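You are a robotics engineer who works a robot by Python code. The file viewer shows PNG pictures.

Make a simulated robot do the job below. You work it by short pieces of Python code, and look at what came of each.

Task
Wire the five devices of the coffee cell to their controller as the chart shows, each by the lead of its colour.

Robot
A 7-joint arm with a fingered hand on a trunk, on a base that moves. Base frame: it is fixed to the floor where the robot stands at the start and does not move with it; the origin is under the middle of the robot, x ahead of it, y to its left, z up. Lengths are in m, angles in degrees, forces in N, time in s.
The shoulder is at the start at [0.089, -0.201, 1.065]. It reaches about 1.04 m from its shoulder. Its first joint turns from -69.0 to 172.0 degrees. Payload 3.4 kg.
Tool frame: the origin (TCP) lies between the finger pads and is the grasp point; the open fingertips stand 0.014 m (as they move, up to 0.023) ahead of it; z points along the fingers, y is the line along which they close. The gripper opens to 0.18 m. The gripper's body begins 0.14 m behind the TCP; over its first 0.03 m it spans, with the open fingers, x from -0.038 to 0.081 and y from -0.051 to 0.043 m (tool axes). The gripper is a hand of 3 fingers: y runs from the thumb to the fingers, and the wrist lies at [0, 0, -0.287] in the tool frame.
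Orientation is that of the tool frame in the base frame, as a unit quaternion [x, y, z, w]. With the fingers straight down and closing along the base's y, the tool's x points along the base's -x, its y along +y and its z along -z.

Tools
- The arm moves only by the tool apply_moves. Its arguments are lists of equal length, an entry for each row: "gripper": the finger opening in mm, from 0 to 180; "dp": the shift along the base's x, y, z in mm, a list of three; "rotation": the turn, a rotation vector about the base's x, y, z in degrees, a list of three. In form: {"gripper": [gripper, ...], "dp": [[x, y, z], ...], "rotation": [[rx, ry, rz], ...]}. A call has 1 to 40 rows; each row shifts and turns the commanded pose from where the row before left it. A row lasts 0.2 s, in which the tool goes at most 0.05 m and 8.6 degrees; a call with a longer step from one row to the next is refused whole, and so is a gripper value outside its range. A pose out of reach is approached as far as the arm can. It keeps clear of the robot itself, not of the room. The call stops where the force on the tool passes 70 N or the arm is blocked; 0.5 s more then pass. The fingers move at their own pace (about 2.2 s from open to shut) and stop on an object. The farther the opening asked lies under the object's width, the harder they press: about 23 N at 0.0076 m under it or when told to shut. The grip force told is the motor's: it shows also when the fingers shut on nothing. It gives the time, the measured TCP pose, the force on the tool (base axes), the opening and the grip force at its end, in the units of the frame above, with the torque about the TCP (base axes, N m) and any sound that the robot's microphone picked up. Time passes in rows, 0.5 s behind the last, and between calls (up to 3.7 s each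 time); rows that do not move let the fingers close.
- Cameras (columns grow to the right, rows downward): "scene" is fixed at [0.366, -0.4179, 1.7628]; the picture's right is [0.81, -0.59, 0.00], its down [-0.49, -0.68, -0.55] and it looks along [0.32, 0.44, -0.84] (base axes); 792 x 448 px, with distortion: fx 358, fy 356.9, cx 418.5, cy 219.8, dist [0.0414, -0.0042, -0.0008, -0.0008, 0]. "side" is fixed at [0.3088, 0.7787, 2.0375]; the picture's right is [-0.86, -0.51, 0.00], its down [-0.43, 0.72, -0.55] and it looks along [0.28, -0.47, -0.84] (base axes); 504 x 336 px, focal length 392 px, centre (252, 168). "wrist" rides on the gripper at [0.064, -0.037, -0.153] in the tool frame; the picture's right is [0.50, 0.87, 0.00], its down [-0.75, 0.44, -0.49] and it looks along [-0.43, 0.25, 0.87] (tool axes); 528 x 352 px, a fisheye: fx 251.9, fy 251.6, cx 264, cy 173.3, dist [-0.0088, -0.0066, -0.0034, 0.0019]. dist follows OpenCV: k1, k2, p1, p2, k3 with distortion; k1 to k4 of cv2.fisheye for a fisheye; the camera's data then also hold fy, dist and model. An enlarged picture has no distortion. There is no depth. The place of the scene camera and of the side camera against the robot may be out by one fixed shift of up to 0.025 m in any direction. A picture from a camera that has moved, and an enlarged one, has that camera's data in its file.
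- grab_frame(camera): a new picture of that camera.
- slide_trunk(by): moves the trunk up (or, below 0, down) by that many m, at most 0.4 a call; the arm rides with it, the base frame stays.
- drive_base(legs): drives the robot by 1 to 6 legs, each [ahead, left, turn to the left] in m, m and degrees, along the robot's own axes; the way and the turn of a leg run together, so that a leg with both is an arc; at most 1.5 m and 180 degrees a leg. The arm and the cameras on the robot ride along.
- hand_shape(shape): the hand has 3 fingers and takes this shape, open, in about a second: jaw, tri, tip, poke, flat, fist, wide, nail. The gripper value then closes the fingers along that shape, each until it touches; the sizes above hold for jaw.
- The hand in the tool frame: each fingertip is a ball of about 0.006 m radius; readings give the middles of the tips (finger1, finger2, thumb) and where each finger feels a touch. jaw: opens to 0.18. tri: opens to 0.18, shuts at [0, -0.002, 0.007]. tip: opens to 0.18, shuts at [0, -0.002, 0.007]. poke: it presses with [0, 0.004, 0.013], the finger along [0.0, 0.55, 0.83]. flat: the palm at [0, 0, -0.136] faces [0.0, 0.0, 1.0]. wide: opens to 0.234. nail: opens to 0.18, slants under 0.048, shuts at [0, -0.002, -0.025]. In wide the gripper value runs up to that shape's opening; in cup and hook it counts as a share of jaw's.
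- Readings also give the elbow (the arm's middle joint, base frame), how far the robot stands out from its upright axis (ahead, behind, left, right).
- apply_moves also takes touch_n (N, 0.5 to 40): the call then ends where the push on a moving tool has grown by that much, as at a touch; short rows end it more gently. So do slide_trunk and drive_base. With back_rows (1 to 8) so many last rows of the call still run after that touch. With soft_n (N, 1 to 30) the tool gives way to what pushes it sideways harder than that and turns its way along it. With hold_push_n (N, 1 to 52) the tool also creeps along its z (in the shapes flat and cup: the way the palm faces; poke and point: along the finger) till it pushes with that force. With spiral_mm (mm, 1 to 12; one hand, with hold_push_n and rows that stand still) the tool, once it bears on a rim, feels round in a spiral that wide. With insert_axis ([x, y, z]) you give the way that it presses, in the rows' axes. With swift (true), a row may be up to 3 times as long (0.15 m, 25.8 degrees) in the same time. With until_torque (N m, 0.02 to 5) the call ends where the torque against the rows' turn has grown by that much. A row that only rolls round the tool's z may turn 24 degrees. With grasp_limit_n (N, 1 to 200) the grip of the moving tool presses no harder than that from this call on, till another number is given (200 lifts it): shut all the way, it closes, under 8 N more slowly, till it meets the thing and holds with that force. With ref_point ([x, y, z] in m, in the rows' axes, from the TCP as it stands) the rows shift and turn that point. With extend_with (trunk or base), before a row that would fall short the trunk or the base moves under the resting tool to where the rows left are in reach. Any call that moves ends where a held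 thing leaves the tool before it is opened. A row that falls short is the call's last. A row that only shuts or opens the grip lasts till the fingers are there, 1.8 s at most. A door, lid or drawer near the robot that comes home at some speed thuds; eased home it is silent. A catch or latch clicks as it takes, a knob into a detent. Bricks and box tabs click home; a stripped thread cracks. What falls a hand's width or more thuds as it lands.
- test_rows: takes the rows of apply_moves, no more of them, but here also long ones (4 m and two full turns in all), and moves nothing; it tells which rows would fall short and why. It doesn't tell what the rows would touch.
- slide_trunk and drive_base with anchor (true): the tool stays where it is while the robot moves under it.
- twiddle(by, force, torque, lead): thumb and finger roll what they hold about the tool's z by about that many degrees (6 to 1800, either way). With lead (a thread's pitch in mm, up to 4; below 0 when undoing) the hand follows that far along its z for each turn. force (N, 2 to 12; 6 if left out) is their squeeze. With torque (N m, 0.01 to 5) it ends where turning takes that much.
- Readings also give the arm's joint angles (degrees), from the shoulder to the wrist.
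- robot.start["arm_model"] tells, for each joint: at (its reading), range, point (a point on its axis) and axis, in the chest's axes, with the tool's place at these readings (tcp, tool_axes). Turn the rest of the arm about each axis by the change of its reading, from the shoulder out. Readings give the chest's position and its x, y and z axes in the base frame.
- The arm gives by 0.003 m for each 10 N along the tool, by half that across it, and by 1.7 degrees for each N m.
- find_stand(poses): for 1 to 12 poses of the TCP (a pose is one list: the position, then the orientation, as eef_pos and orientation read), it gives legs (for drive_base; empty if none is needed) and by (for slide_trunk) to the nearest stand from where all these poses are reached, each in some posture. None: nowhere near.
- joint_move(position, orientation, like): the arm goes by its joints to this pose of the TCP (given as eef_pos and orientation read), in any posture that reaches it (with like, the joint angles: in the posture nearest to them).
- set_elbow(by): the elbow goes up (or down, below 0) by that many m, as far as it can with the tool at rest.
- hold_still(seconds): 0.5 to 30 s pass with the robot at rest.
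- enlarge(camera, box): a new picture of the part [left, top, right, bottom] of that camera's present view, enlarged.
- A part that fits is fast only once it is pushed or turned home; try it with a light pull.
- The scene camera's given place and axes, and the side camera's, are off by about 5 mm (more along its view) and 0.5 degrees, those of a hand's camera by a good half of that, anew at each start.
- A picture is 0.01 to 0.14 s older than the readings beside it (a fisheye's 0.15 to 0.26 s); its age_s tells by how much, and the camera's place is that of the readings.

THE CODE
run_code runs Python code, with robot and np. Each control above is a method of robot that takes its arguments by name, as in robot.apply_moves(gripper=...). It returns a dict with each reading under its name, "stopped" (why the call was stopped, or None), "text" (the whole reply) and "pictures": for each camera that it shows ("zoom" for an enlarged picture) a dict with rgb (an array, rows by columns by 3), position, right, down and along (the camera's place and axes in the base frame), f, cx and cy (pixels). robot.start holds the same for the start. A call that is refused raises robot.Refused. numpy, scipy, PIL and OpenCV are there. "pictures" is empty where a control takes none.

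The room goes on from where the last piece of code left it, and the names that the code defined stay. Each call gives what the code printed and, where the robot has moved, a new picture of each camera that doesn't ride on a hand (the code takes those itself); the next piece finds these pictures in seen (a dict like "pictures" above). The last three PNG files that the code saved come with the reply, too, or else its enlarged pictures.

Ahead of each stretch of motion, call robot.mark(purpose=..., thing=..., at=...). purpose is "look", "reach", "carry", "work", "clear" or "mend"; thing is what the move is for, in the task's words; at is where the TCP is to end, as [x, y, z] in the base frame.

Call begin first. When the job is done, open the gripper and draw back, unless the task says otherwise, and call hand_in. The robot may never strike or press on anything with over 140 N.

Request:
begin()

```text
The code runs in /workdir/runs/start0.
clock: 0.0
eef_pos: [0.4034, -0.2763, 1.0741]
orientation: [0.0, 1.0, 0.0, -0.001]
ft_force: [-0.5, -0.1, -0.4]
moment: [-0.01, -0.01, -0.03]
opening: 0.1799
grasp_force: 0.1
shape: jaw
fingertips: [[0.0827, 0.0479, 0.0069], [-0.0834, 0.0481, 0.0068], [0.0006, -0.096, 0.007]]
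joint angles: [16.9, 134.6, 16.8, 111.2, -41.8, 89.6, 116.6]
elbow: [0.1014, -0.4708, 1.3416]
trunk travel left (down, up): [-0.175, 0.367]
robot x, y, heading: [0.003, 0.0037, -0.1]
stands out: [0.496, 0.255, 0.235, 0.561]
chest position: [0.0721, -0.0043, 1.0696]
chest axes: [[0.9725, 0.0011, -0.2329], [0.0, 1.0, 0.0048], [0.233, -0.0047, 0.9725]]
at 0 s; pictures: scene, side
```

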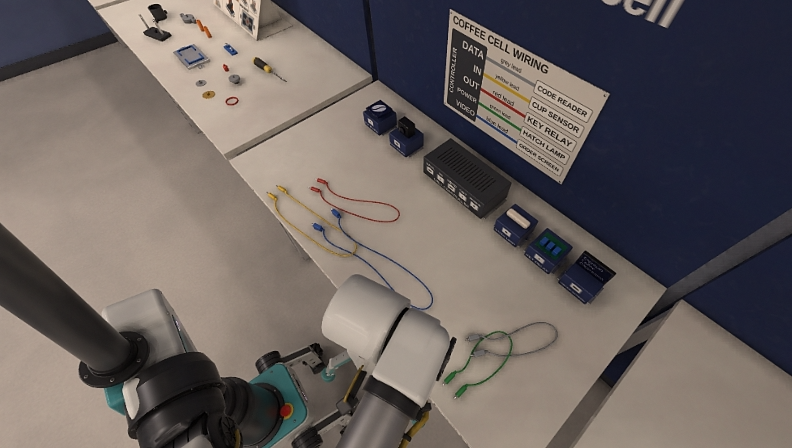

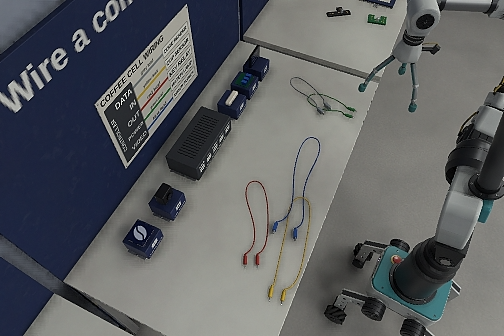

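```python
import numpy as np, cv2, json
from PIL import Image
print({k:v for k,v in robot.start.items() if k not in('pictures','text')})
def save(p,name): Image.fromarray(p['rgb']).save(name)
r=robot.enlarge(camera='scene',box=[430,0,620,190]); save(r['pictures']['zoom'],'a.png'); print({k:v for k,v in r['pictures']['zoom'].items() if k!='rgb'}, r['pictures']['zoom']['rgb'].shape)
r=robot.enlarge(camera='scene',box=[410,130,530,230]); save(r['pictures']['zoom'],'b.png')
r=robot.enlarge(camera='scene',box=[490,195,622,310]); save(r['pictures']['zoom'],'c.png')
```

```text
{'stopped': None, 'clock': 0.0, 'eef_pos': [0.4034, -0.2763, 1.0741], 'orientation': [0.0, 1.0, 0.0, -0.001], 'ft_force': [-0.5, -0.1, -0.4], 'moment': [-0.01, -0.01, -0.03], 'opening': 0.1799, 'grasp_force': 0.1, 'shape': 'jaw', 'fingertips': [[0.0827, 0.0479, 0.0069], [-0.0834, 0.0481, 0.0068], [0.0006, -0.096, 0.007]], 'joint angles': [16.9, 134.6, 16.8, 111.2, -41.8, 89.6, 116.6], 'elbow': [0.1014, -0.4708, 1.3416], 'trunk travel left (down, up)': [-0.175, 0.367], 'robot x, y, heading': [0.003, 0.0037, -0.1], 'stands out': [0.496, 0.255, 0.235, 0.561], 'chest position': [0.0721, -0.0043, 1.0696], 'chest axes': [[0.9725, 0.0011, -0.2329], [0.0, 1.0, 0.0048], [0.233, -0.0047, 0.9725]], 'arm_model': {'at': [16.89, 134.56, 16.75, 111.18, -41.77, 89.62, 116.6], 'range': [[-66.0, 170.0], [-23.0, 147.0], [-147.0, 147.0], [2.0, 144.0], [-164.0, 164.0], [-115.0, 115.0], [-172.0, 172.0]], 'point': [[0.0167, -0.121, 0.0006], [0.0166, -0.1959, 0.001], [-0.0073, -0.2777, 0.0788], [-0.0354, -0.4622, 0.2757], [0.0675, -0.4304, 0.3242], [0.2495, -0.2633, 0.3651], [0.2624, -0.2637, 0.3117]], 'axis': [[-0.0011, -1.0, 0.0047], [-0.956, -0.0003, -0.2933], [-0.2066, -0.7091, 0.6742], [-0.4749, 0.6751, 0.5646], [0.8723,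 0.446, 0.2004], [-0.4318, 0.895, -0.1123], [0.2352, -0.0085, -0.9719]], 'slides': [False, False, False, False, False, False, False], 'tcp': [0.317, -0.2657, 0.086], 'tool_axes': [[-0.9719, 0.0019, -0.2352], [0.0039, 1.0, -0.0079], [0.2352, -0.0085, -0.9719]]}}
{'position': array([ 0.366 , -0.4179,  1.7628]), 'right': array([ 0.808 , -0.5891,  0.    ]), 'down': array([-0.4929, -0.6761, -0.5477]), 'along': array([ 0.3227,  0.4425, -0.8367]), 'f': 853.6, 'cx': 144.8, 'cy': 517.3, 'age_s': 0.094} (447, 792, 3)
at 0 s; pictures: a.png, b.png, c.png
```

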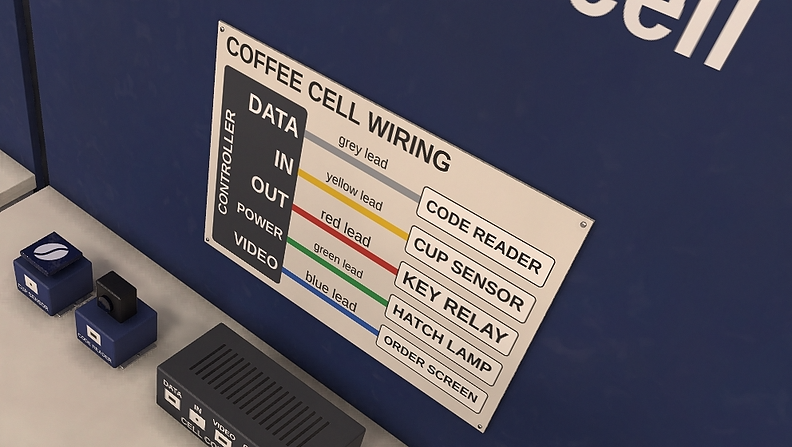

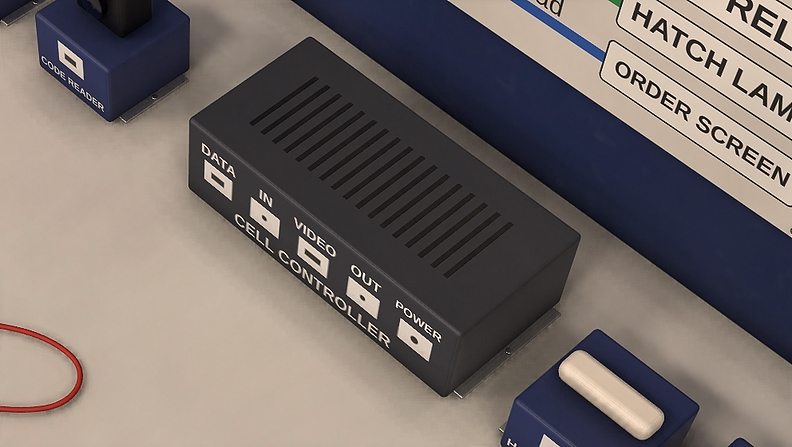

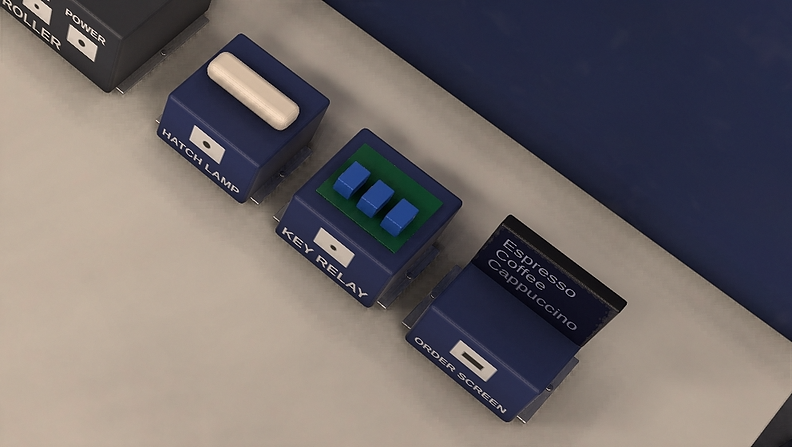

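```python
Z={}
def zoom(cam,box,name):
    r=robot.enlarge(camera=cam,box=box); p=r['pictures']['zoom']; Z[name]=p; save(p,name+'.png'); return p
zoom('scene',[250,168,372,244],'a'); zoom('scene',[425,315,570,410],'b'); zoom('scene',[345,90,440,165],'c')
```

```text
at 0 s; pictures: a.png, b.png, c.png
```

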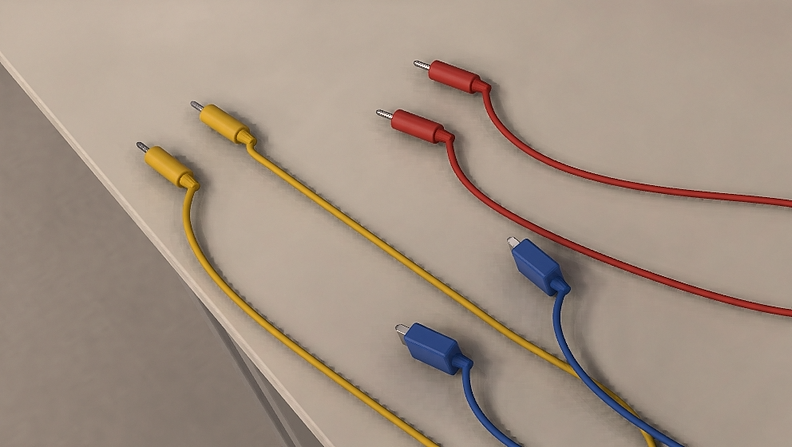

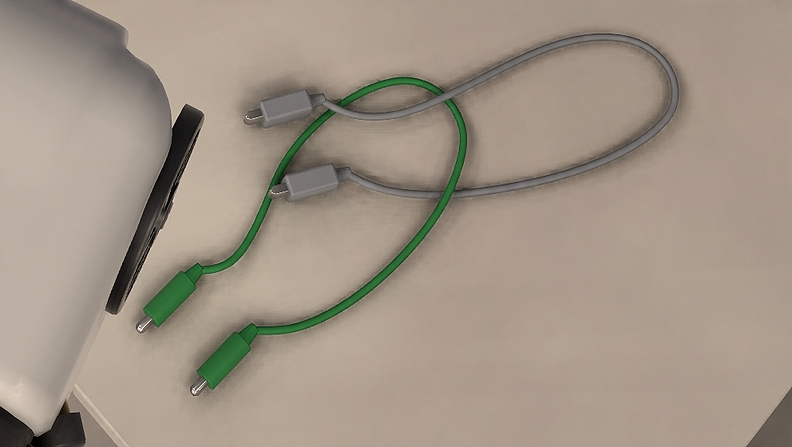

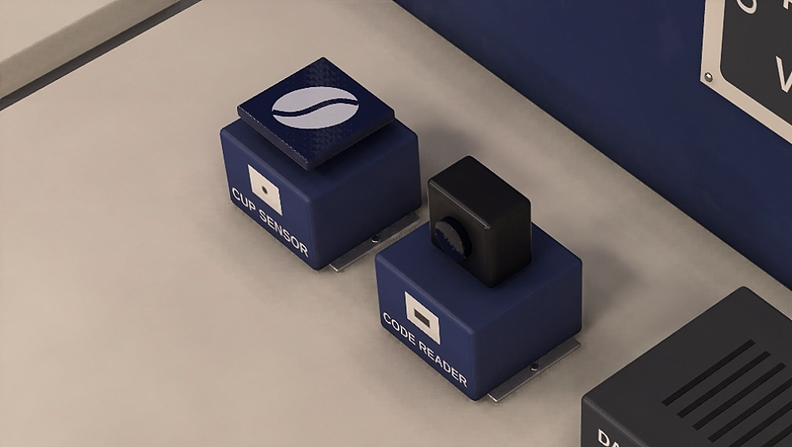

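```python
zoom('side',[225,210,325,310],'d'); zoom('side',[280,65,370,125],'e'); zoom('side',[160,95,260,190],'f')
```

```text
at 0 s; pictures: d.png, e.png, f.png
```

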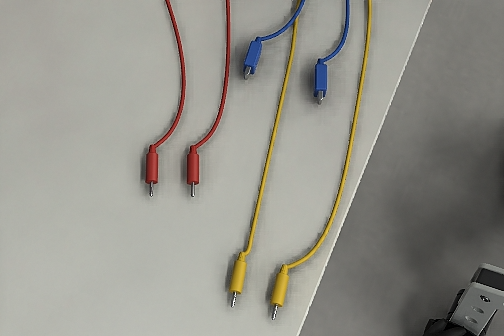

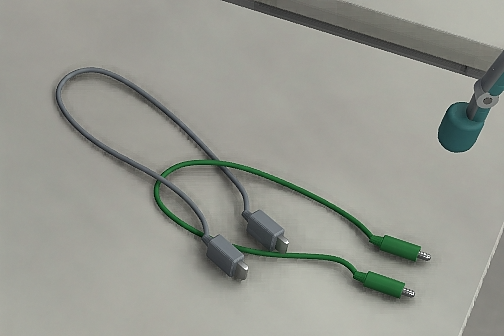

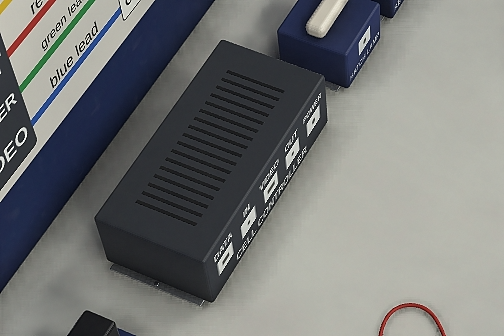

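```python
S0=robot.start['pictures']
for k,p in S0.items(): print(k,{a:b for a,b in p.items() if a!='rgb'})
def ray(p,u,v):
    if 'dist' in p and p.get('dist') is not None:
        K=np.array([[p['f'],0,p['cx']],[0,p.get('fy',p['f']),p['cy']],[0,0,1.]])
        pt=np.array([[[u,v]]],float)
        if 'fish' in str(p.get('model','')):
            n=cv2.fisheye.undistortPoints(pt,K,np.array(p['dist'],float).reshape(4,1))[0,0]
        else: n=cv2.undistortPoints(pt,K,np.array(p['dist'],float))[0,0]
    else: n=((u-p['cx'])/p['f'],(v-p['cy'])/p.get('fy',p['f']))
    d=np.array(p['right'])*n[0]+np.array(p['down'])*n[1]+np.array(p['along'])
    return np.array(p['position'],float),d/np.linalg.norm(d)
def proj(p,X):
    X=np.atleast_2d(X)-np.array(p['position'])
    c=np.stack([X@p['right'],X@p['down'],X@p['along']],1)
    K=np.array([[p['f'],0,p['cx']],[0,p.get('fy',p['f']),p['cy']],[0,0,1.]])
    if p.get('dist') is not None:
        if 'fish' in str(p.get('model','')):
            return cv2.fisheye.projectPoints(c[None],np.zeros(3),np.zeros(3),K,np.array(p['dist'],float))[0][0]
        return cv2.projectPoints(c,np.zeros(3),np.zeros(3),K,np.array(p['dist'],float))[0][:,0]
    return np.stack([K[0,0]*c[:,0]/c[:,2]+K[0,2],K[1,1]*c[:,1]/c[:,2]+K[1,2]],1)
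def tri(*rays):
    A=np.zeros((3,3));b=np.zeros(3)
    for o,d in rays:
        M=np.eye(3)-np.outer(d,d);A+=M;b+=M@o
    X=np.linalg.solve(A,b)
    return X,[float(np.linalg.norm(np.cross(X-o,d))) for o,d in rays]
def onplane(p,u,v,ax,val):
    o,d=ray(p,u,v); return o+d*(val-o[ax])/d[ax]
np.set_printoptions(precision=4,suppress=True,linewidth=160)
for n,a,b in [('Ytip1',(141,146),(274,317)),('Ytip2',(195,105),(234,305)),('Rtip1',(379,113),(193,195)),('Rtip2',(416,63),(152,195))]:
    print(n,tri(ray(Z['a'],*a),ray(Z['d'],*b)))
for n,a,b in [('Gtip1',(140,328),(414,294)),('Gtip2',(195,392),(430,257))]:
    print(n,tri(ray(Z['b'],*a),ray(Z['e'],*b)))
zoom('scene',[415,150,495,225],'g'); zoom('side',[180,120,245,190],'h');zoom('side',[110,170,210,270],'i')
```

```text
scene {'position': array([ 0.366 , -0.4179,  1.7628]), 'right': array([ 0.808 , -0.5891,  0.    ]), 'down': array([-0.4929, -0.6761, -0.5477]), 'along': array([ 0.3227,  0.4425, -0.8367]), 'f': 358.0, 'cx': 418.5, 'cy': 219.8, 'fy': 356.9, 'dist': array([ 0.0414, -0.0042, -0.0008, -0.0008,  0.    ]), 'model': 'radial', 'age_s': 0.094}
wrist {'position': array([ 0.3394, -0.3138,  1.2271]), 'right': array([-4.984e-01,  8.669e-01, -3.000e-04]), 'down': array([0.7544, 0.434 , 0.4925]), 'along': array([ 0.4271,  0.2453, -0.8703]), 'f': 251.9, 'cx': 264.0, 'cy': 173.3, 'fy': 251.6, 'dist': array([-0.0088, -0.0066, -0.0034,  0.0019]), 'model': 'fisheye', 'age_s': 0.24}
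side {'position': array([0.3088, 0.7787, 2.0375]), 'right': array([-0.8582, -0.5132,  0.    ]), 'down': array([-0.4289,  0.7171, -0.5494]), 'along': array([ 0.282 , -0.4715, -0.8356]), 'f': 392.1, 'cx': 252.0, 'cy': 168.0, 'age_s': 0.116}
Ytip1 (array([0.3908, 0.4673, 0.8117]), [0.0006304294282311769, 0.0006304294282310058])
Ytip2 (array([0.4276, 0.4766, 0.8119]), [0.0010172331636836497, 0.0010172331636835884])
Rtip1 (array([0.5108, 0.4077, 0.8133]), [0.0004737397302541019, 0.000473739730253851])
Rtip2 (array([0.5446, 0.4279, 0.814 ]), [0.000837422015736083, 0.0008374220157359342])
Gtip1 (array([ 0.4952, -0.337 ,  0.8141]), [0.0037357120635540205, 0.0037357120635540587])
Gtip2 (array([ 0.4991, -0.3766,  0.8139]), [0.0038350464323763747, 0.0038350464323763816])
at 0 s; pictures: g.png, h.png, i.png
```

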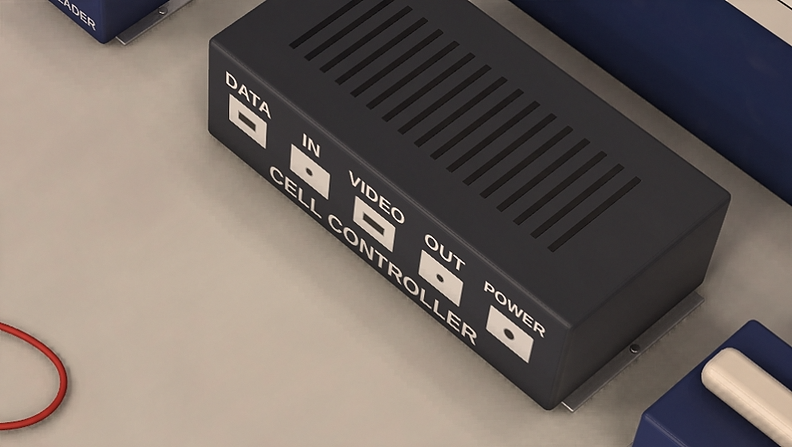

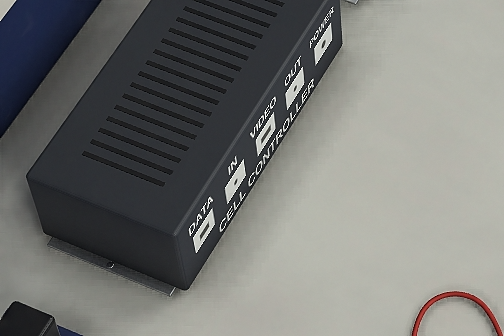

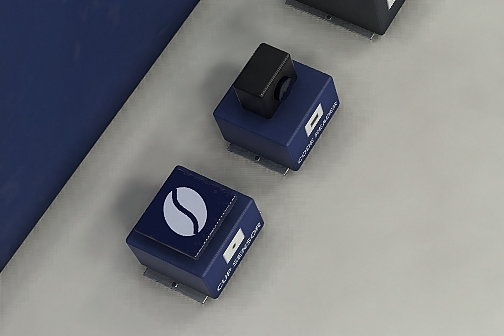

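```python
sock={}
for n,a,b in [('DATA',(247,122),(203,231)),('IN',(309,172),(235,182)),('VIDEO',(373,224),(265,135)),('OUT',(440,278),(295,88)),('POWER',(509,334),(323,43))]:
    X,e=tri(ray(Z['g'],*a),ray(Z['h'],*b)); sock[n]=X; print(n,X,e)
for n,a,b in [('CUP',(264,189),(234,246)),('CODE',(422,318),(315,118))]:
    X,e=tri(ray(Z['c'],*a),ray(Z['i'],*b)); sock[n]=X; print(n,X,e)
zoom('scene',[490,195,622,310],'j'); zoom('side',[210,45,280,125],'k')
r=robot.grab_frame(camera='wrist'); W0=r['pictures']['wrist']; save(W0,'w.png')
```

```text
DATA [0.8645 0.2015 0.8503] [0.0007016133430464927, 0.0007016133430463981]
IN [0.8695 0.1519 0.8508] [0.0011640384096688605, 0.001164038409668823]
VIDEO [0.875  0.1028 0.8506] [0.0013770120363267592, 0.0013770120363265055]
OUT [0.88   0.0526 0.8516] [0.001574772711559014, 0.0015747727115590303]
POWER [0.8855 0.003  0.852 ] [0.0015078522393259693, 0.0015078522393258602]
CUP [0.8291 0.5184 0.8516] [9.595116582306518e-05, 9.595116582289506e-05]
CODE [0.845 0.368 0.853] [0.00011553654000673322, 0.00011553654000715645]
at 0 s; pictures: j.png, k.png, w.png
```

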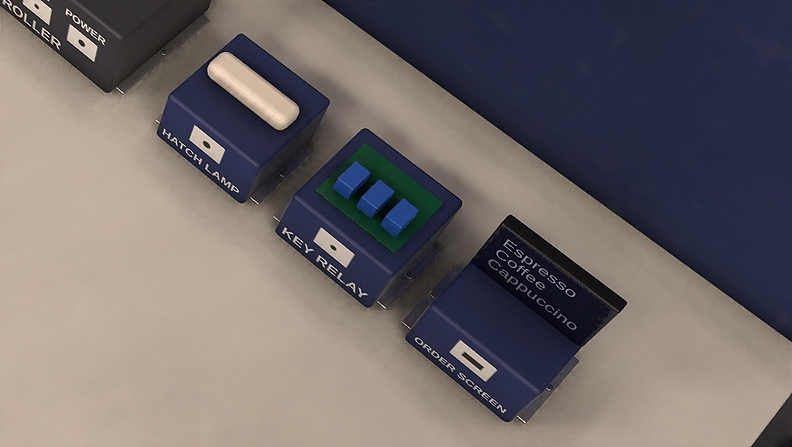

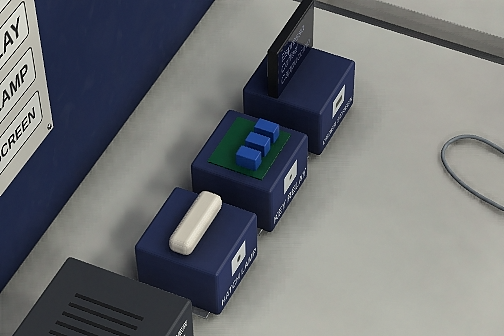

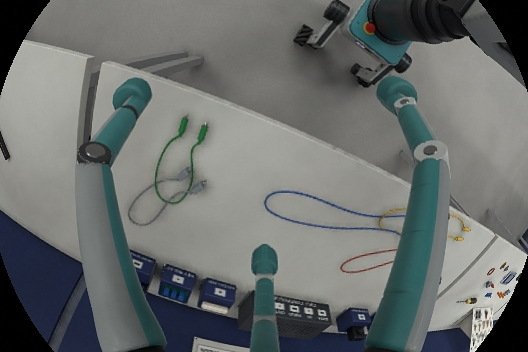

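```python
for n,a,b in [('LAMP',(206,144),(239,258)),('RELAY',(334,247),(291,177)),('SCREEN',(472,360),(339,103))]:
    X,e=tri(ray(Z['j'],*a),ray(Z['k'],*b)); sock[n]=X; print(n,X,e)
zoom('side',[345,10,455,120],'l'); zoom('wrist',[115,105,235,235],'m'); zoom('wrist',[120,240,400,352],'n')
print(proj(Z['l'],np.array([[0.4034-0.0827,-0.2763+0.0479,1.0741-0.0069],[0.4034+0.0834,-0.2763+0.0481,1.0741-0.0069],[0.4034,-0.2763-0.096,1.0741-0.007]])))
```

```text
LAMP [ 0.8986 -0.125   0.8527] [0.002243456036960045, 0.0022434560369599577]
RELAY [ 0.9118 -0.2439  0.8525] [0.003156395910309402, 0.003156395910309049]
SCREEN [ 0.9244 -0.3615  0.8518] [0.003772612511959139, 0.003772612511959176]
[[270.6908 302.1266]
 [126.2956 244.6873]
 [242.0608 193.7736]]
at 0 s; pictures: l.png, m.png, n.png
```

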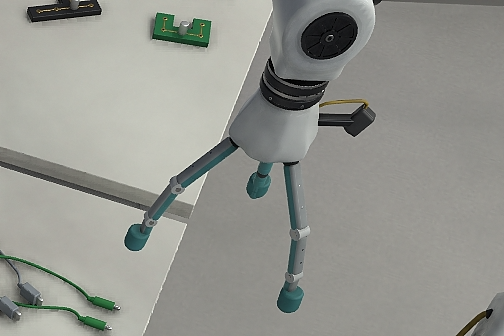

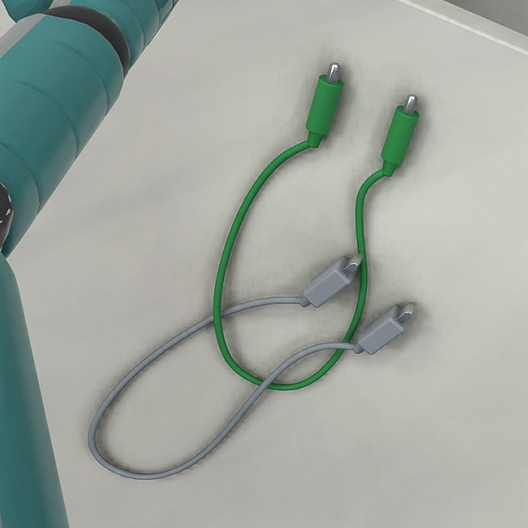

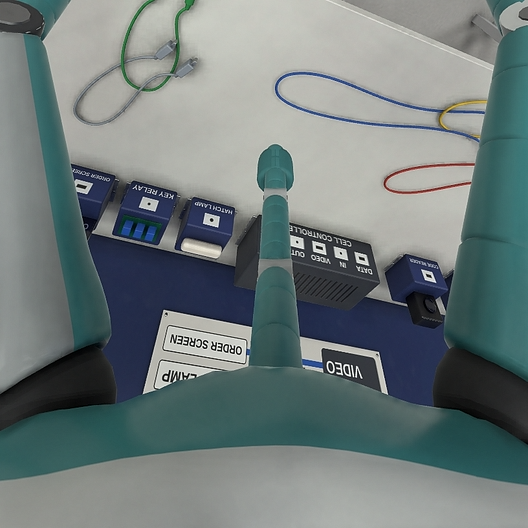

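```python
zoom('side',[355,55,430,115],'l2'); zoom('wrist',[234,230,294,290],'m2'); zoom('wrist',[365,60,445,140],'n2')
tips=np.array([[0.4034-0.0827,-0.2763+0.0479,1.0741-0.0069],[0.4034+0.0834,-0.2763+0.0481,1.0741-0.0069],[0.4034,-0.2763-0.096,1.0741-0.007]])
for k in ['l2','m2','n2']: print(k,proj(Z[k],tips),{a:b for a,b in Z[k].items() if a!='rgb'})
```

```text
l2 [[328.2902 301.9421]
 [ 63.5737 196.64  ]
 [275.8036 103.301 ]] {'position': array([0.3088, 0.7787, 2.0375]), 'right': array([-0.8582, -0.5132,  0.    ]), 'down': array([-0.4289,  0.7171, -0.5494]), 'along': array([ 0.282 , -0.4715, -0.8356]), 'f': 2195.9, 'cx': -534.8, 'cy': 632.8, 'age_s': 0.116}
m2 [[ 1314.7949 -1142.6024]
 [  270.5916   158.4914]
 [ -775.8854 -1143.5191]] {'position': array([ 0.3394, -0.3138,  1.2271]), 'right': array([-0.4984,  0.8669, -0.0003]), 'down': array([0.7544, 0.434 , 0.4925]), 'along': array([ 0.4271,  0.2453, -0.8703]), 'f': 1917.0, 'cx': 263.8, 'cy': -439.5, 'age_s': 0.24}
n2 [[ 115.5106  274.009 ]
 [-405.6106  923.3342]
 [-927.8665  273.5515]] {'position': array([ 0.3394, -0.3138,  1.2271]), 'right': array([-0.4984,  0.8669, -0.0003]), 'down': array([0.7544, 0.434 , 0.4925]), 'along': array([ 0.4271,  0.2453, -0.8703]), 'f': 956.7, 'cx': -409.0, 'cy': 624.9, 'age_s': 0.24}
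at 0 s; pictures: l2.png, m2.png, n2.png
```

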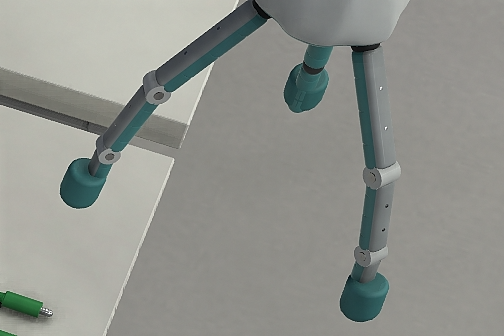

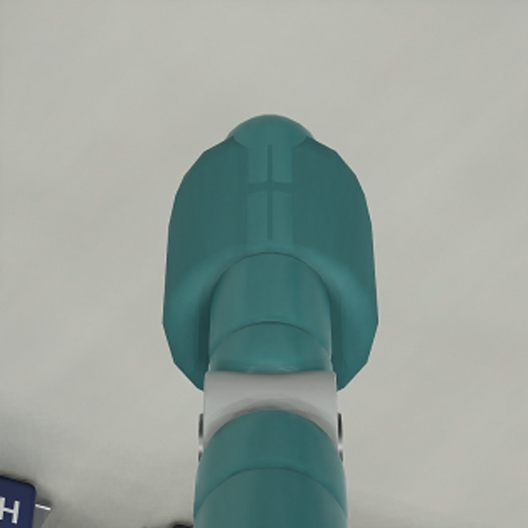

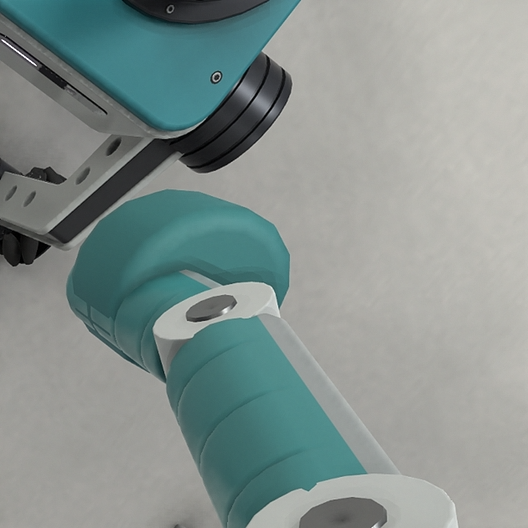

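```python
zoom('wrist',[125,245,245,325],'o'); zoom('wrist',[270,280,380,350],'p'); zoom('wrist',[425,195,495,265],'q')
```

```text
at 0 s; pictures: o.png, p.png, q.png
```

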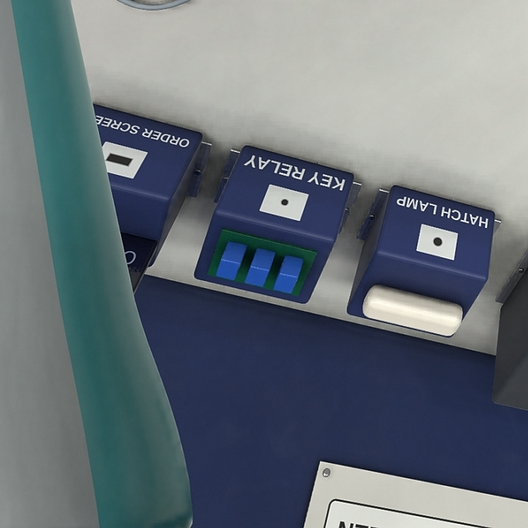

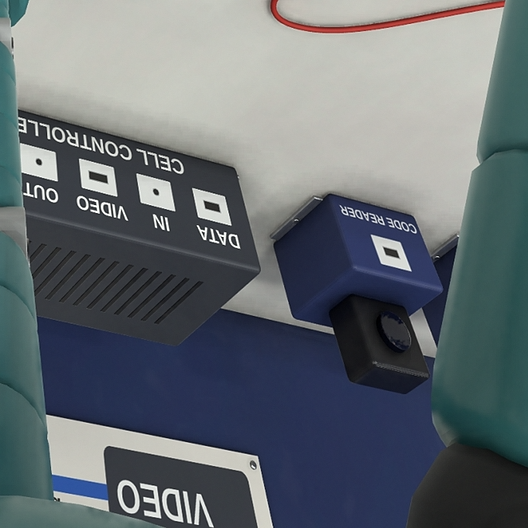

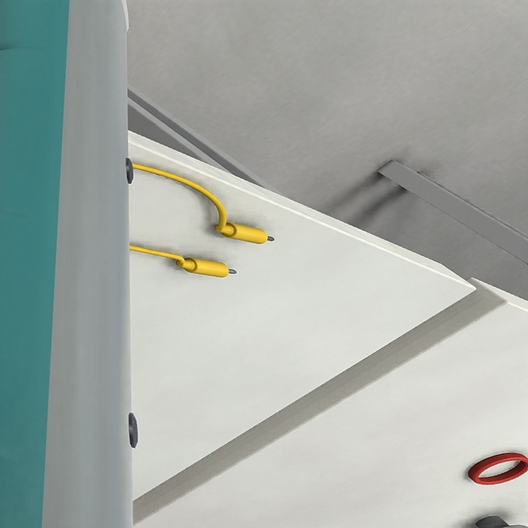

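```python
from scipy.optimize import least_squares
from scipy.spatial.transform import Rotation as Rot
from scipy import ndimage as ndi
def hole(p,u,v,r=14,dbg=False):
    g=cv2.cvtColor(p['rgb'],cv2.COLOR_RGB2GRAY).astype(float)
    u0,v0=int(round(u)),int(round(v))
    x0,y0=max(u0-r,0),max(v0-r,0)
    s=g[y0:v0+r+1,x0:u0+r+1]
    c=g[v0-2:v0+3,u0-2:u0+3]; lo=c.min(); hi=np.percentile(s,90)
    m=s<(lo+hi)/2
    lab,n=ndi.label(m); iy,ix=np.unravel_index(c.argmin(),c.shape)
    L=lab[v0-2+iy-y0,u0-2+ix-x0]; mm=lab==L
    if mm[0].any() or mm[-1].any() or mm[:,0].any() or mm[:,-1].any(): return (u,v)
    cy,cx=ndi.center_of_mass(mm); return (cx+x0,cy+y0)
obs={'DATA':[('g',247,122),('h',203,231),('p',212,207)],'IN':[('g',309,172),('h',235,182),('p',156,193)],
'VIDEO':[('g',373,224),('h',265,135),('p',98,178)],'OUT':[('g',440,278),('h',295,88),('p',38,162)],'POWER':[('g',509,334),('h',323,43)],
'CODE':[('c',422,318),('i',315,118),('p',391,253)],'CUP':[('c',264,189),('i',234,246)],
'LAMP':[('j',206,144),('k',239,258),('o',437,241)],'RELAY':[('j',334,247),('k',291,177),('o',284,202)],'SCREEN':[('j',472,360),('k',339,103),('o',119,160)]}
for n in obs:
    obs[n]=[(k,)+hole(Z[k],u,v,18) for k,u,v in obs[n]]
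    print(n,[(k,round(u,1),round(v,1)) for k,u,v in obs[n]])
SN=list(obs)
obs.update({'Yt1':[('a',138,143),('d',274,319),('q',274,239)],'Yt2':[('a',192,103),('d',233,306),('q',236,271)],
'Gt1':[('b',139,330),('e',415,294),('m',412,96)],'Gt2':[('b',194,394),('e',431,257),('m',335,65)],
'Rt1':[('a',377,112),('d',193,196)],'Rt2':[('a',414,63),('d',152,196)]})
def camof(p):
    P=np.array(p['position'])
    if np.linalg.norm(P-S0['scene']['position'])<1e-3: return 'scene'
    if np.linalg.norm(P-S0['side']['position'])<1e-3: return 'side'
    return 'wrist'
CAL={'scene':np.zeros(6),'side':np.zeros(6),'wrist':np.zeros(6)}
def fix(p,cal=None):
    cal=cal or CAL; c=camof(p); x=cal[c]; q=dict(p)
    B=np.stack([p['right'],p['down'],p['along']],1).astype(float)
    u_,s_,vt=np.linalg.svd(B); B=u_@vt
    B2=B@Rot.from_rotvec(x[3:]).as_matrix()
    q['position']=np.array(p['position'])+(B@x[:3] if c=='wrist' else x[:3])
    q['right'],q['down'],q['along']=B2.T
    return q
names=list(obs)
X0=np.array([tri(*[ray(Z[k],u,v) for k,u,v in obs[n][:2]])[0] for n in names])
def unpack(x):
    sh=x[:3]; cal={'scene':np.r_[x[3:6]+sh,x[6:9]],'side':np.r_[x[9:12]+sh,x[12:15]],'wrist':x[15:21]}
    return cal,x[21:].reshape(-1,3)
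def res(x):
    cal,X=unpack(x); r=[]; F={k:fix(Z[k],cal) for k in set(o[0] for n in names for o in obs[n])|{'m2','l2'}}
    for n,P in zip(names,X):
        for k,u,v in obs[n]: r+=list((proj(F[k],P)[0]-(u,v))/(0.7 if n in SN else 1.5))
    r+=list((proj(F['m2'],tips[1])[0]-(270,163))/3)
    zs=X[:10,2]; r+=list((zs-zs.mean())/0.0005)
    zs=X[10:,2]; r+=list((zs-zs.mean())/0.001)
    r+=list(np.diff(X[:5],axis=0).__pow__(2).sum(1)**.5/0.001-50)
    r+=list(x[:3]/0.012)+list(x[3:6]/0.003)+list(x[9:12]/0.003)+list(x[6:9]/0.006)+list(x[12:15]/0.006)+list(x[15:18]/0.002)+list(x[18:21]/0.0035)
    return np.array(r)
sol=least_squares(res,np.r_[np.zeros(21),X0.ravel()],x_scale=0.003)
cal,X=unpack(sol.x); print(sol.cost,cal)
cov=np.linalg.inv(sol.jac.T@sol.jac); sd=np.sqrt(np.diag(cov))
for n,P,s in zip(names,X,sd[21:].reshape(-1,3)): print(n,P,s)
print(proj(fix(Z['l2'],cal),tips))
```

```text
DATA [('g', np.float64(246.6), np.float64(121.0)), ('h', np.float64(204.0), np.float64(230.6)), ('p', np.float64(211.6), np.float64(206.0))]
IN [('g', np.float64(308.5), np.float64(171.5)), ('h', np.float64(235.2), np.float64(181.9)), ('p', np.float64(155.6), np.float64(191.6))]
VIDEO [('g', np.float64(373.0), np.float64(223.7)), ('h', np.float64(265.5), np.float64(133.9)), ('p', np.float64(97.7), np.float64(176.7))]
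OUT [('g', np.float64(439.5), np.float64(277.8)), ('h', np.float64(294.9), np.float64(87.8)), ('p', np.float64(38.5), np.float64(161.5))]
POWER [('g', np.float64(508.5), np.float64(333.7)), ('h', np.float64(323.1), np.float64(43.5))]
CODE [('c', np.float64(421.5), np.float64(317.9)), ('i', np.float64(314.0), np.float64(119.8)), ('p', np.float64(390.8), np.float64(252.2))]
CUP [('c', np.float64(264.2), np.float64(189.7)), ('i', np.float64(233.8), np.float64(245.3))]
LAMP [('j', np.float64(205.9), np.float64(144.1)), ('k', np.float64(238.3), np.float64(258.2)), ('o', np.float64(437.4), np.float64(241.4))]
RELAY [('j', np.float64(332.6), np.float64(247.1)), ('k', np.float64(290.4), np.float64(176.4)), ('o', np.float64(284.2), np.float64(201.6))]
SCREEN [('j', np.float64(472.1), np.float64(360.6)), ('k', 339, 103), ('o', np.float64(118.8), np.float64(159.3))]
7.043020138072997 {'scene': array([ 0.0097,  0.0018, -0.0056, -0.0014, -0.0007,  0.0032]), 'side': array([ 0.0087,  0.0032, -0.0091,  0.0024, -0.0013, -0.0053]), 'wrist': array([ 0.0004, -0.0009, -0.0001, -0.0013, -0.0013,  0.0007])}
DATA [0.8745 0.2037 0.843 ] [0.0029 0.0023 0.0025]
IN [0.88   0.1542 0.8429] [0.0028 0.0022 0.0025]
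VIDEO [0.8856 0.1045 0.8429] [0.0028 0.0021 0.0025]
OUT [0.891  0.0549 0.843 ] [0.0028 0.002  0.0025]
POWER [0.8966 0.0054 0.843 ] [0.0029 0.0019 0.0025]
CODE [0.8557 0.3721 0.843 ] [0.003  0.0029 0.0025]
CUP [0.8393 0.5206 0.8431] [0.0031 0.0033 0.0026]
LAMP [ 0.9108 -0.1231  0.8429] [0.0029 0.0016 0.0025]
RELAY [ 0.9239 -0.2422  0.843 ] [0.003  0.0015 0.0025]
SCREEN [ 0.9369 -0.361   0.8428] [0.0032 0.0015 0.0025]
Yt1 [0.3995 0.4701 0.8088] [0.0023 0.0032 0.0025]
Yt2 [0.4363 0.4791 0.8087] [0.0024 0.0033 0.0025]
Gt1 [ 0.5051 -0.3356  0.809 ] [0.0018 0.0011 0.0027]
Gt2 [ 0.5092 -0.3747  0.809 ] [0.0018 0.0012 0.0027]
Rt1 [0.5195 0.41   0.8087] [0.0024 0.003  0.0026]
Rt2 [0.5533 0.4301 0.8086] [0.0025 0.0031 0.0026]
[[354.6059 303.4211]
 [ 87.7594 196.4425]
 [301.2061 103.9175]]
at 0 s; pictures: none, as the robot has not moved
```

```python
CAL.update(cal); sock={n:P.copy() for n,P in zip(names[:10],X[:10])}
def ortho(p,x0,x1,y0,y1,z,res=0.0005,grid=0.02,rot=False):
    # picture: up = +x, left = +y
    q=fix(p); xs=np.arange(x1,x0,-res); ys=np.arange(y1,y0,-res)
    XX,YY=np.meshgrid(xs,ys,indexing='ij'); P=np.stack([XX.ravel(),YY.ravel(),np.full(XX.size,z)],1)
    uv=proj(q,P).reshape(len(xs),len(ys),2).astype(np.float32)
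    im=cv2.remap(p['rgb'],uv[...,0],uv[...,1],cv2.INTER_CUBIC)
    if grid:
        ov=im.copy()
        for x in np.arange(np.ceil(x0/grid)*grid,x1,grid):
            r=int(round((x1-x)/res)); cv2.line(ov,(0,r),(im.shape[1],r),(0,255,255),1); cv2.putText(im,'%.2f'%x,(2,r-2),0,0.4,(0,0,0),1); cv2.putText(ov,'%.2f'%x,(2,r-2),0,0.4,(0,0,0),1)
        for y in np.arange(np.ceil(y0/grid)*grid,y1,grid):
            c=int(round((y1-y)/res)); cv2.line(ov,(c,0),(c,im.shape[0]),(0,255,255),1); cv2.putText(im,'%.2f'%y,(c+2,12),0,0.4,(0,0,0),1); cv2.putText(ov,'%.2f'%y,(c+2,12),0,0.4,(0,0,0),1)
        im=cv2.addWeighted(im,0.7,ov,0.3,0)
    return im
def sv(im,n): Image.fromarray(im).save(n)
sv(ortho(S0['scene'],0.3,1.1,-0.62,0.68,0.805,0.001,0.1),'t1.png')
sv(ortho(Z['a'],0.37,0.60,0.22,0.50,0.809,0.00025,0.02),'t2.png')
sv(ortho(Z['b'],0.48,0.70,-0.45,-0.25,0.809,0.00025,0.02),'t3.png')
```

```text
at 0 s; pictures: t1.png, t2.png, t3.png
```

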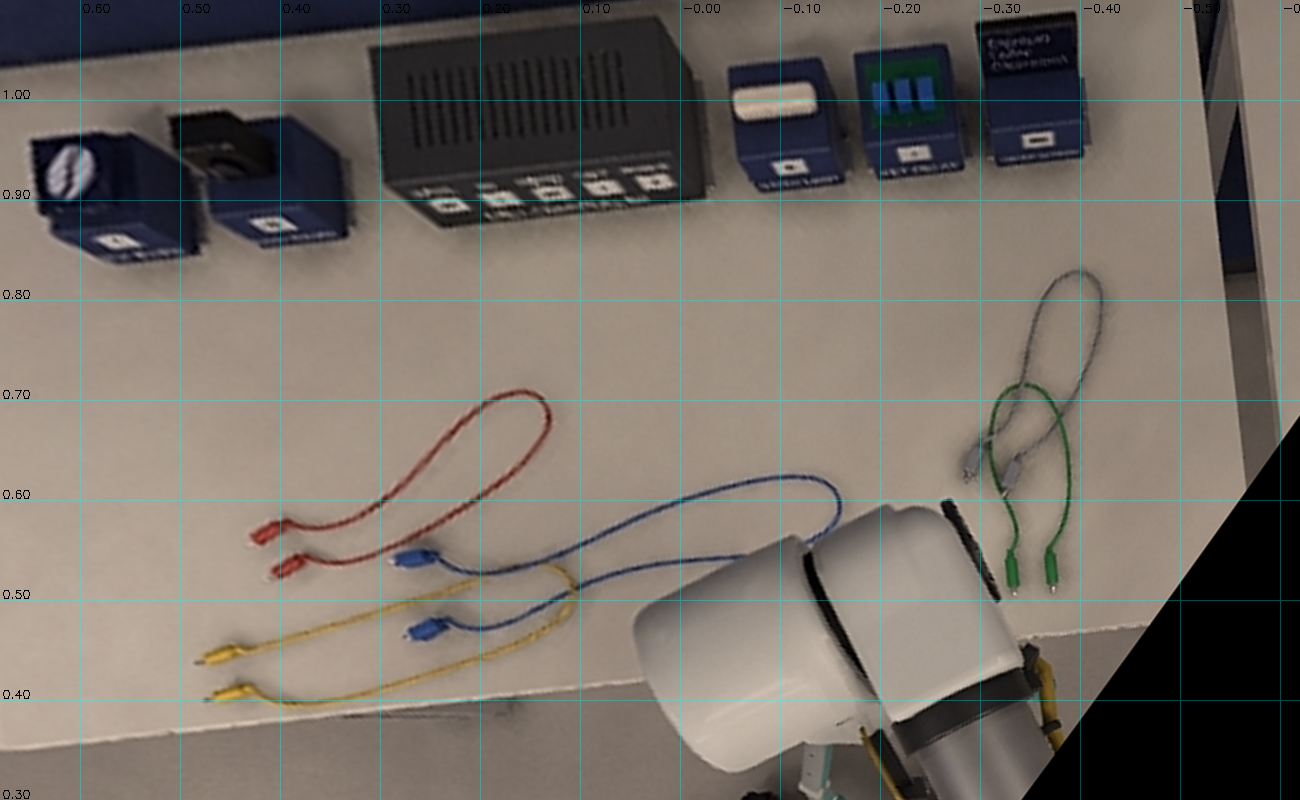

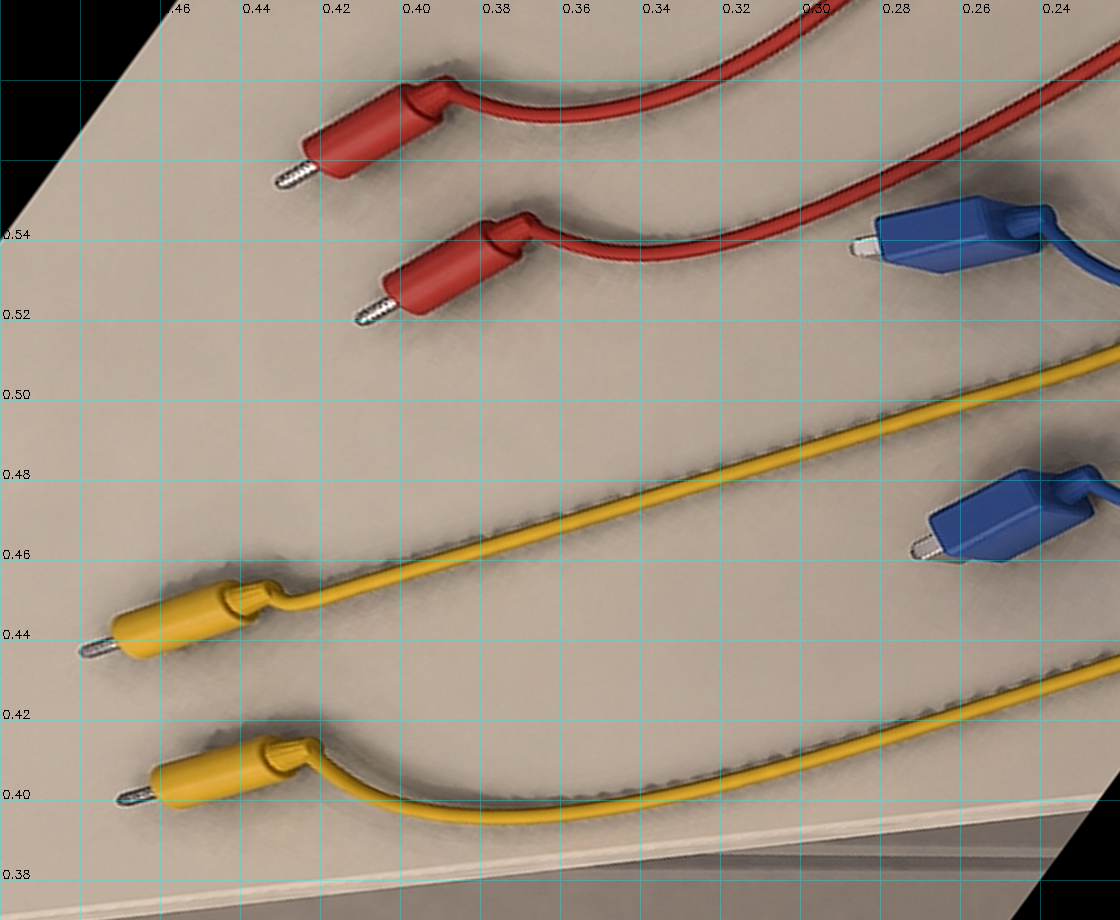

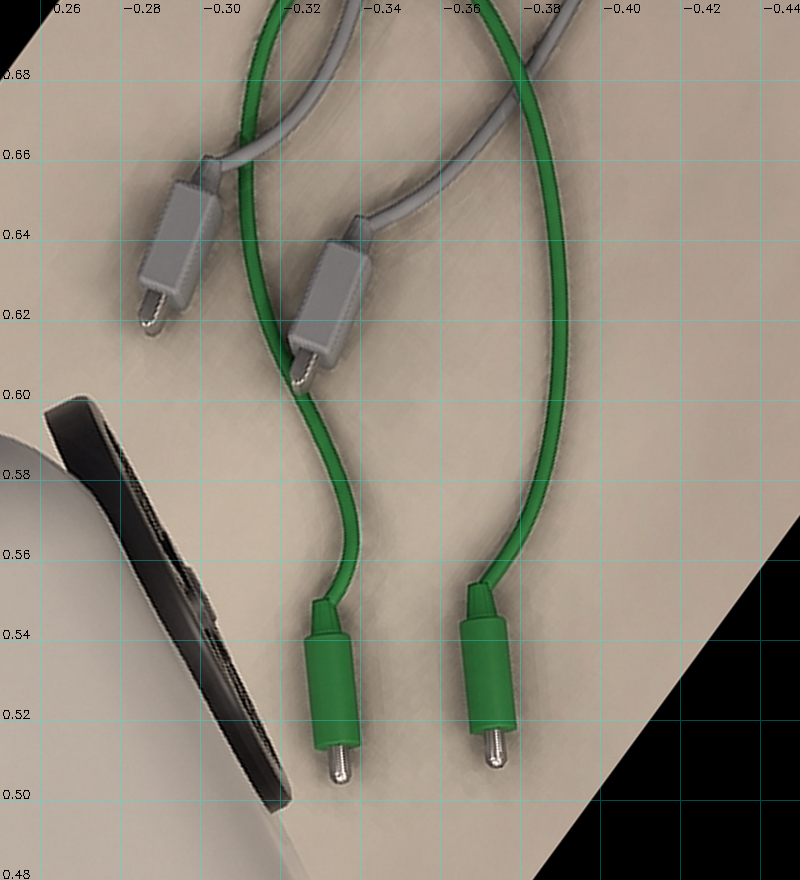

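```python
def up(p,c,r,s=3):
    u,v=proj(fix(p),np.array(c))[0]; u=int(u);v=int(v)
    im=np.zeros((2*r,2*r,3),np.uint8); a=p['rgb'][max(v-r,0):v+r,max(u-r,0):u+r]; im[:a.shape[0],:a.shape[1]]=a
    return cv2.resize(im,None,fx=s,fy=s,interpolation=cv2.INTER_CUBIC)
def zoomat(cam,c,half,name=None,full=None):
    p=full or (S0[cam] if cam!='wrist' else robot.grab_frame(camera='wrist')['pictures']['wrist'])
    u,v=proj(fix(p),np.array(c))[0]
    H,W=p['rgb'].shape[:2]
    box=[int(max(0,u-half)),int(max(0,v-half)),int(min(W,u+half)),int(min(H,v+half))]
    q=robot.enlarge(camera=cam,box=box)['pictures']['zoom']
    if name: Z[name]=q; save(q,name+'.png')
    return q
G=[0.632,-0.313,0.81]; B=[0.505,0.255,0.81]
a=zoomat('scene',G,20); b=zoomat('side',G,18); c=zoomat('wrist',G,25)
Z['G1'],Z['G2'],Z['G3']=a,b,c
def cat(ims,h=450): return np.hstack([cv2.resize(i,(int(i.shape[1]*h/i.shape[0]),h),interpolation=cv2.INTER_CUBIC) for i in ims])
sv(cat([a['rgb'],b['rgb'],c['rgb']]),'t1.png')
a=zoomat('scene',B,20); b=zoomat('side',B,20); Z['B1'],Z['B2']=a,b
sv(cat([a['rgb'],b['rgb']]),'t2.png')
a=zoomat('wrist',sock['VIDEO'],14); b=zoomat('wrist',sock['DATA'],14); c=zoomat('wrist',sock['SCREEN'],14)
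sv(cat([a['rgb'],b['rgb'],c['rgb']]),'t3.png')
```

```text
at 0 s; pictures: t1.png, t2.png, t3.png
```

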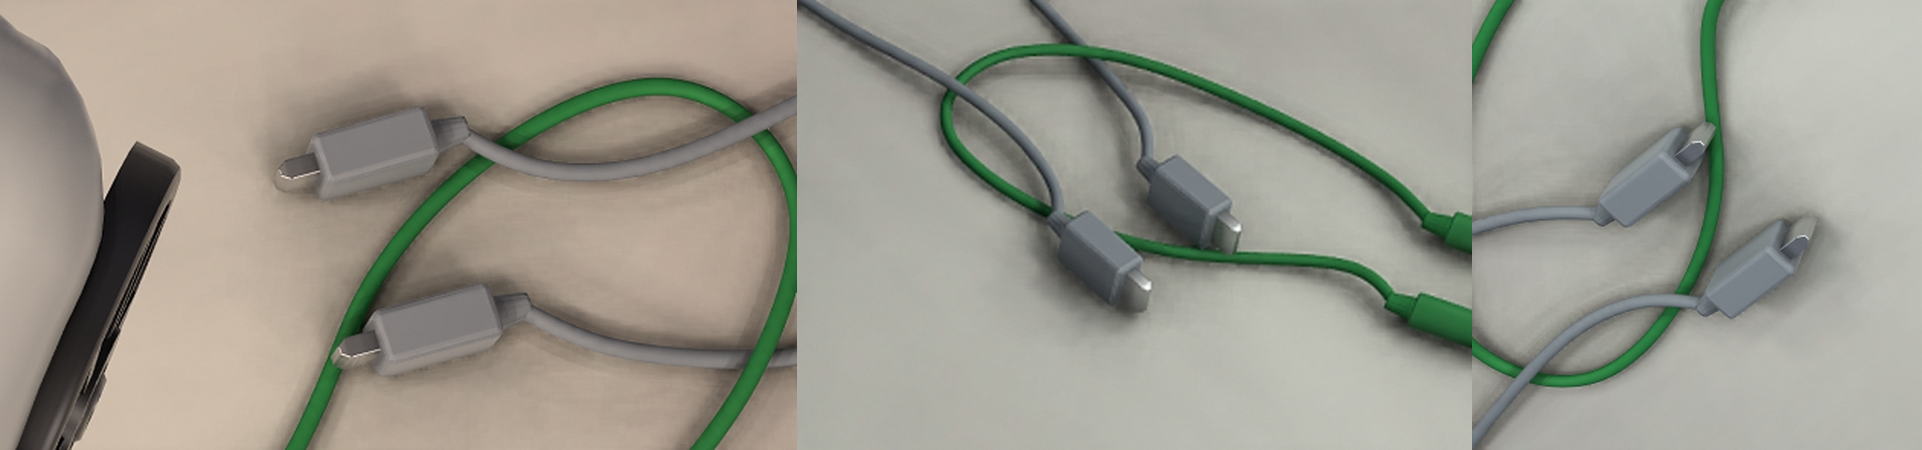

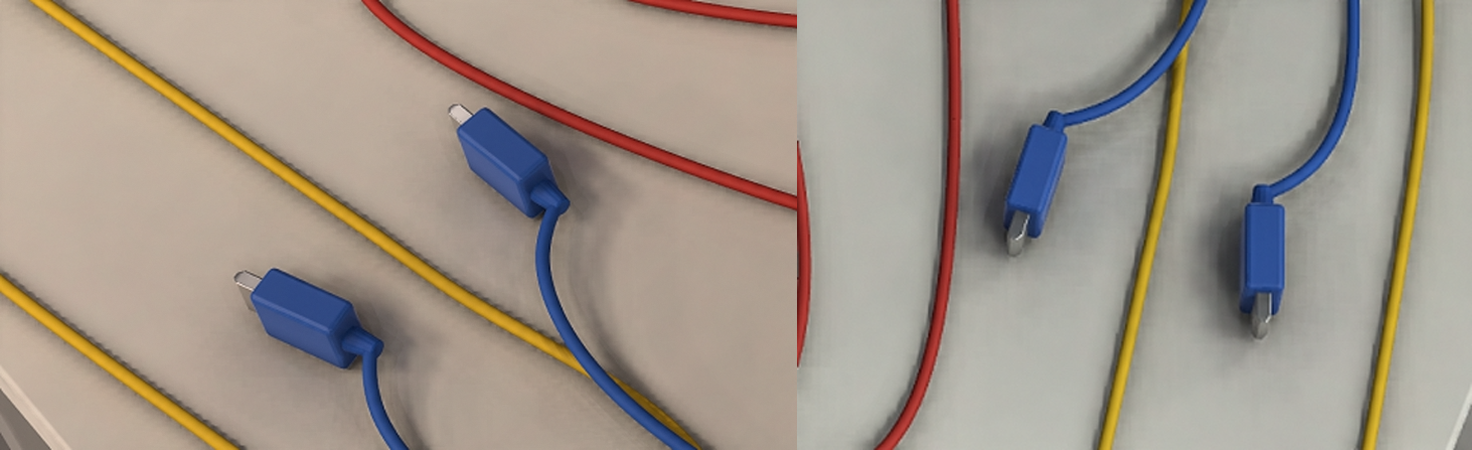

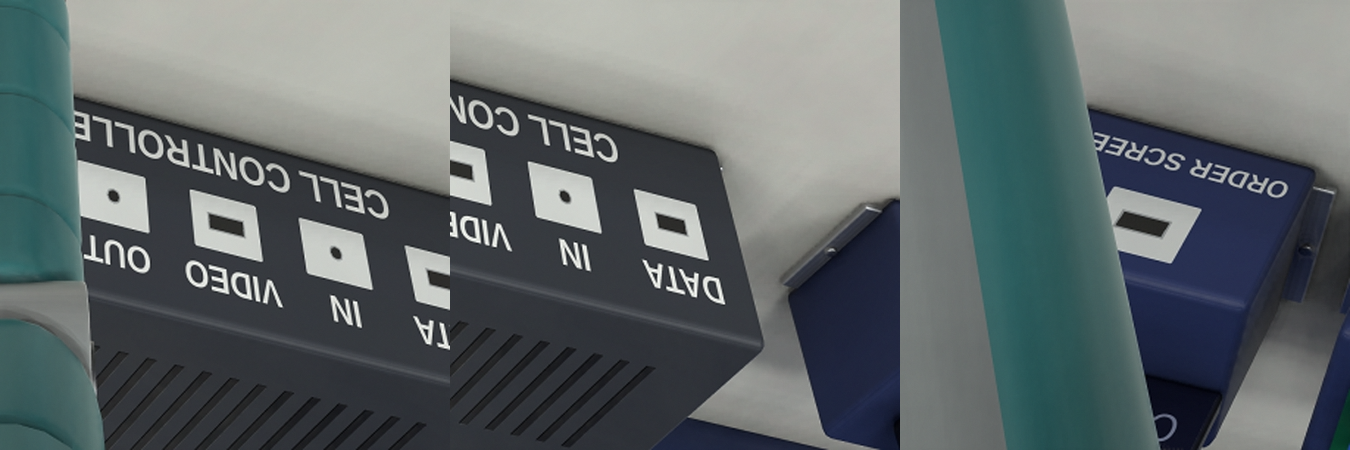

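```python
zoom('side',[310,80,504,336],'r1'); zoom('scene',[60,240,400,448],'r2'); zoom('wrist',[140,0,528,170],'r3')
TH=np.degrees(np.arctan2(sock['SCREEN'][0]-sock['CUP'][0],sock['CUP'][1]-sock['SCREEN'][1])); print(TH)
R0=Rot.from_quat([0,1,0,0])
def ori(yaw,pitch=0,roll=0):
    # yaw: heading of tool -x; pitch>0: fingers point forward; roll about heading
    return Rot.from_euler('z',yaw,degrees=True)*Rot.from_euler('x',roll,degrees=True)*Rot.from_euler('y',-pitch,degrees=True)*R0
def pose(p,R): return [float(v) for v in p]+[float(v) for v in R.as_quat()]
U=np.array([np.cos(np.radians(TH)),np.sin(np.radians(TH)),0]); V=np.array([-U[1],U[0],0]); EZ=np.array([0,0,1.])
for pit in (0,20):
  for grp in (['SCREEN','RELAY','LAMP','POWER','OUT','VIDEO'],['IN','DATA','CODE','CUP'],list(sock)):
    r=robot.find_stand(poses=[pose(sock[n]-0.02*U+0.007*EZ,ori(TH,pit)) for n in grp]); print(pit,grp,r['text'])
```

```text
6.322482464942352
0 ['SCREEN', 'RELAY', 'LAMP', 'POWER', 'OUT', 'VIDEO'] legs: [[0.225, 0.0, 0.0]]
by: -0.1
0 ['IN', 'DATA', 'CODE', 'CUP'] legs: [[0.3, 0.3, 0.0]]
by: 0.0
0 ['DATA', 'IN', 'VIDEO', 'OUT', 'POWER', 'CODE', 'CUP', 'LAMP', 'RELAY', 'SCREEN'] legs: [[0.3, 0.15, 0.0], [0.0, 0.0, 30.0]]
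by: 0.0
20 ['SCREEN', 'RELAY', 'LAMP', 'POWER', 'OUT', 'VIDEO'] legs: [[0.15, 0.0, 0.0]]
by: 0.0
20 ['IN', 'DATA', 'CODE', 'CUP'] legs: [[0.225, 0.3, 0.0]]
by: 0.0
20 ['DATA', 'IN', 'VIDEO', 'OUT', 'POWER', 'CODE', 'CUP', 'LAMP', 'RELAY', 'SCREEN'] legs: [[0.3, 0.225, 0.0]]
by: 0.0
at 0 s; pictures: scene, side, r1.png, r2.png, r3.png
```

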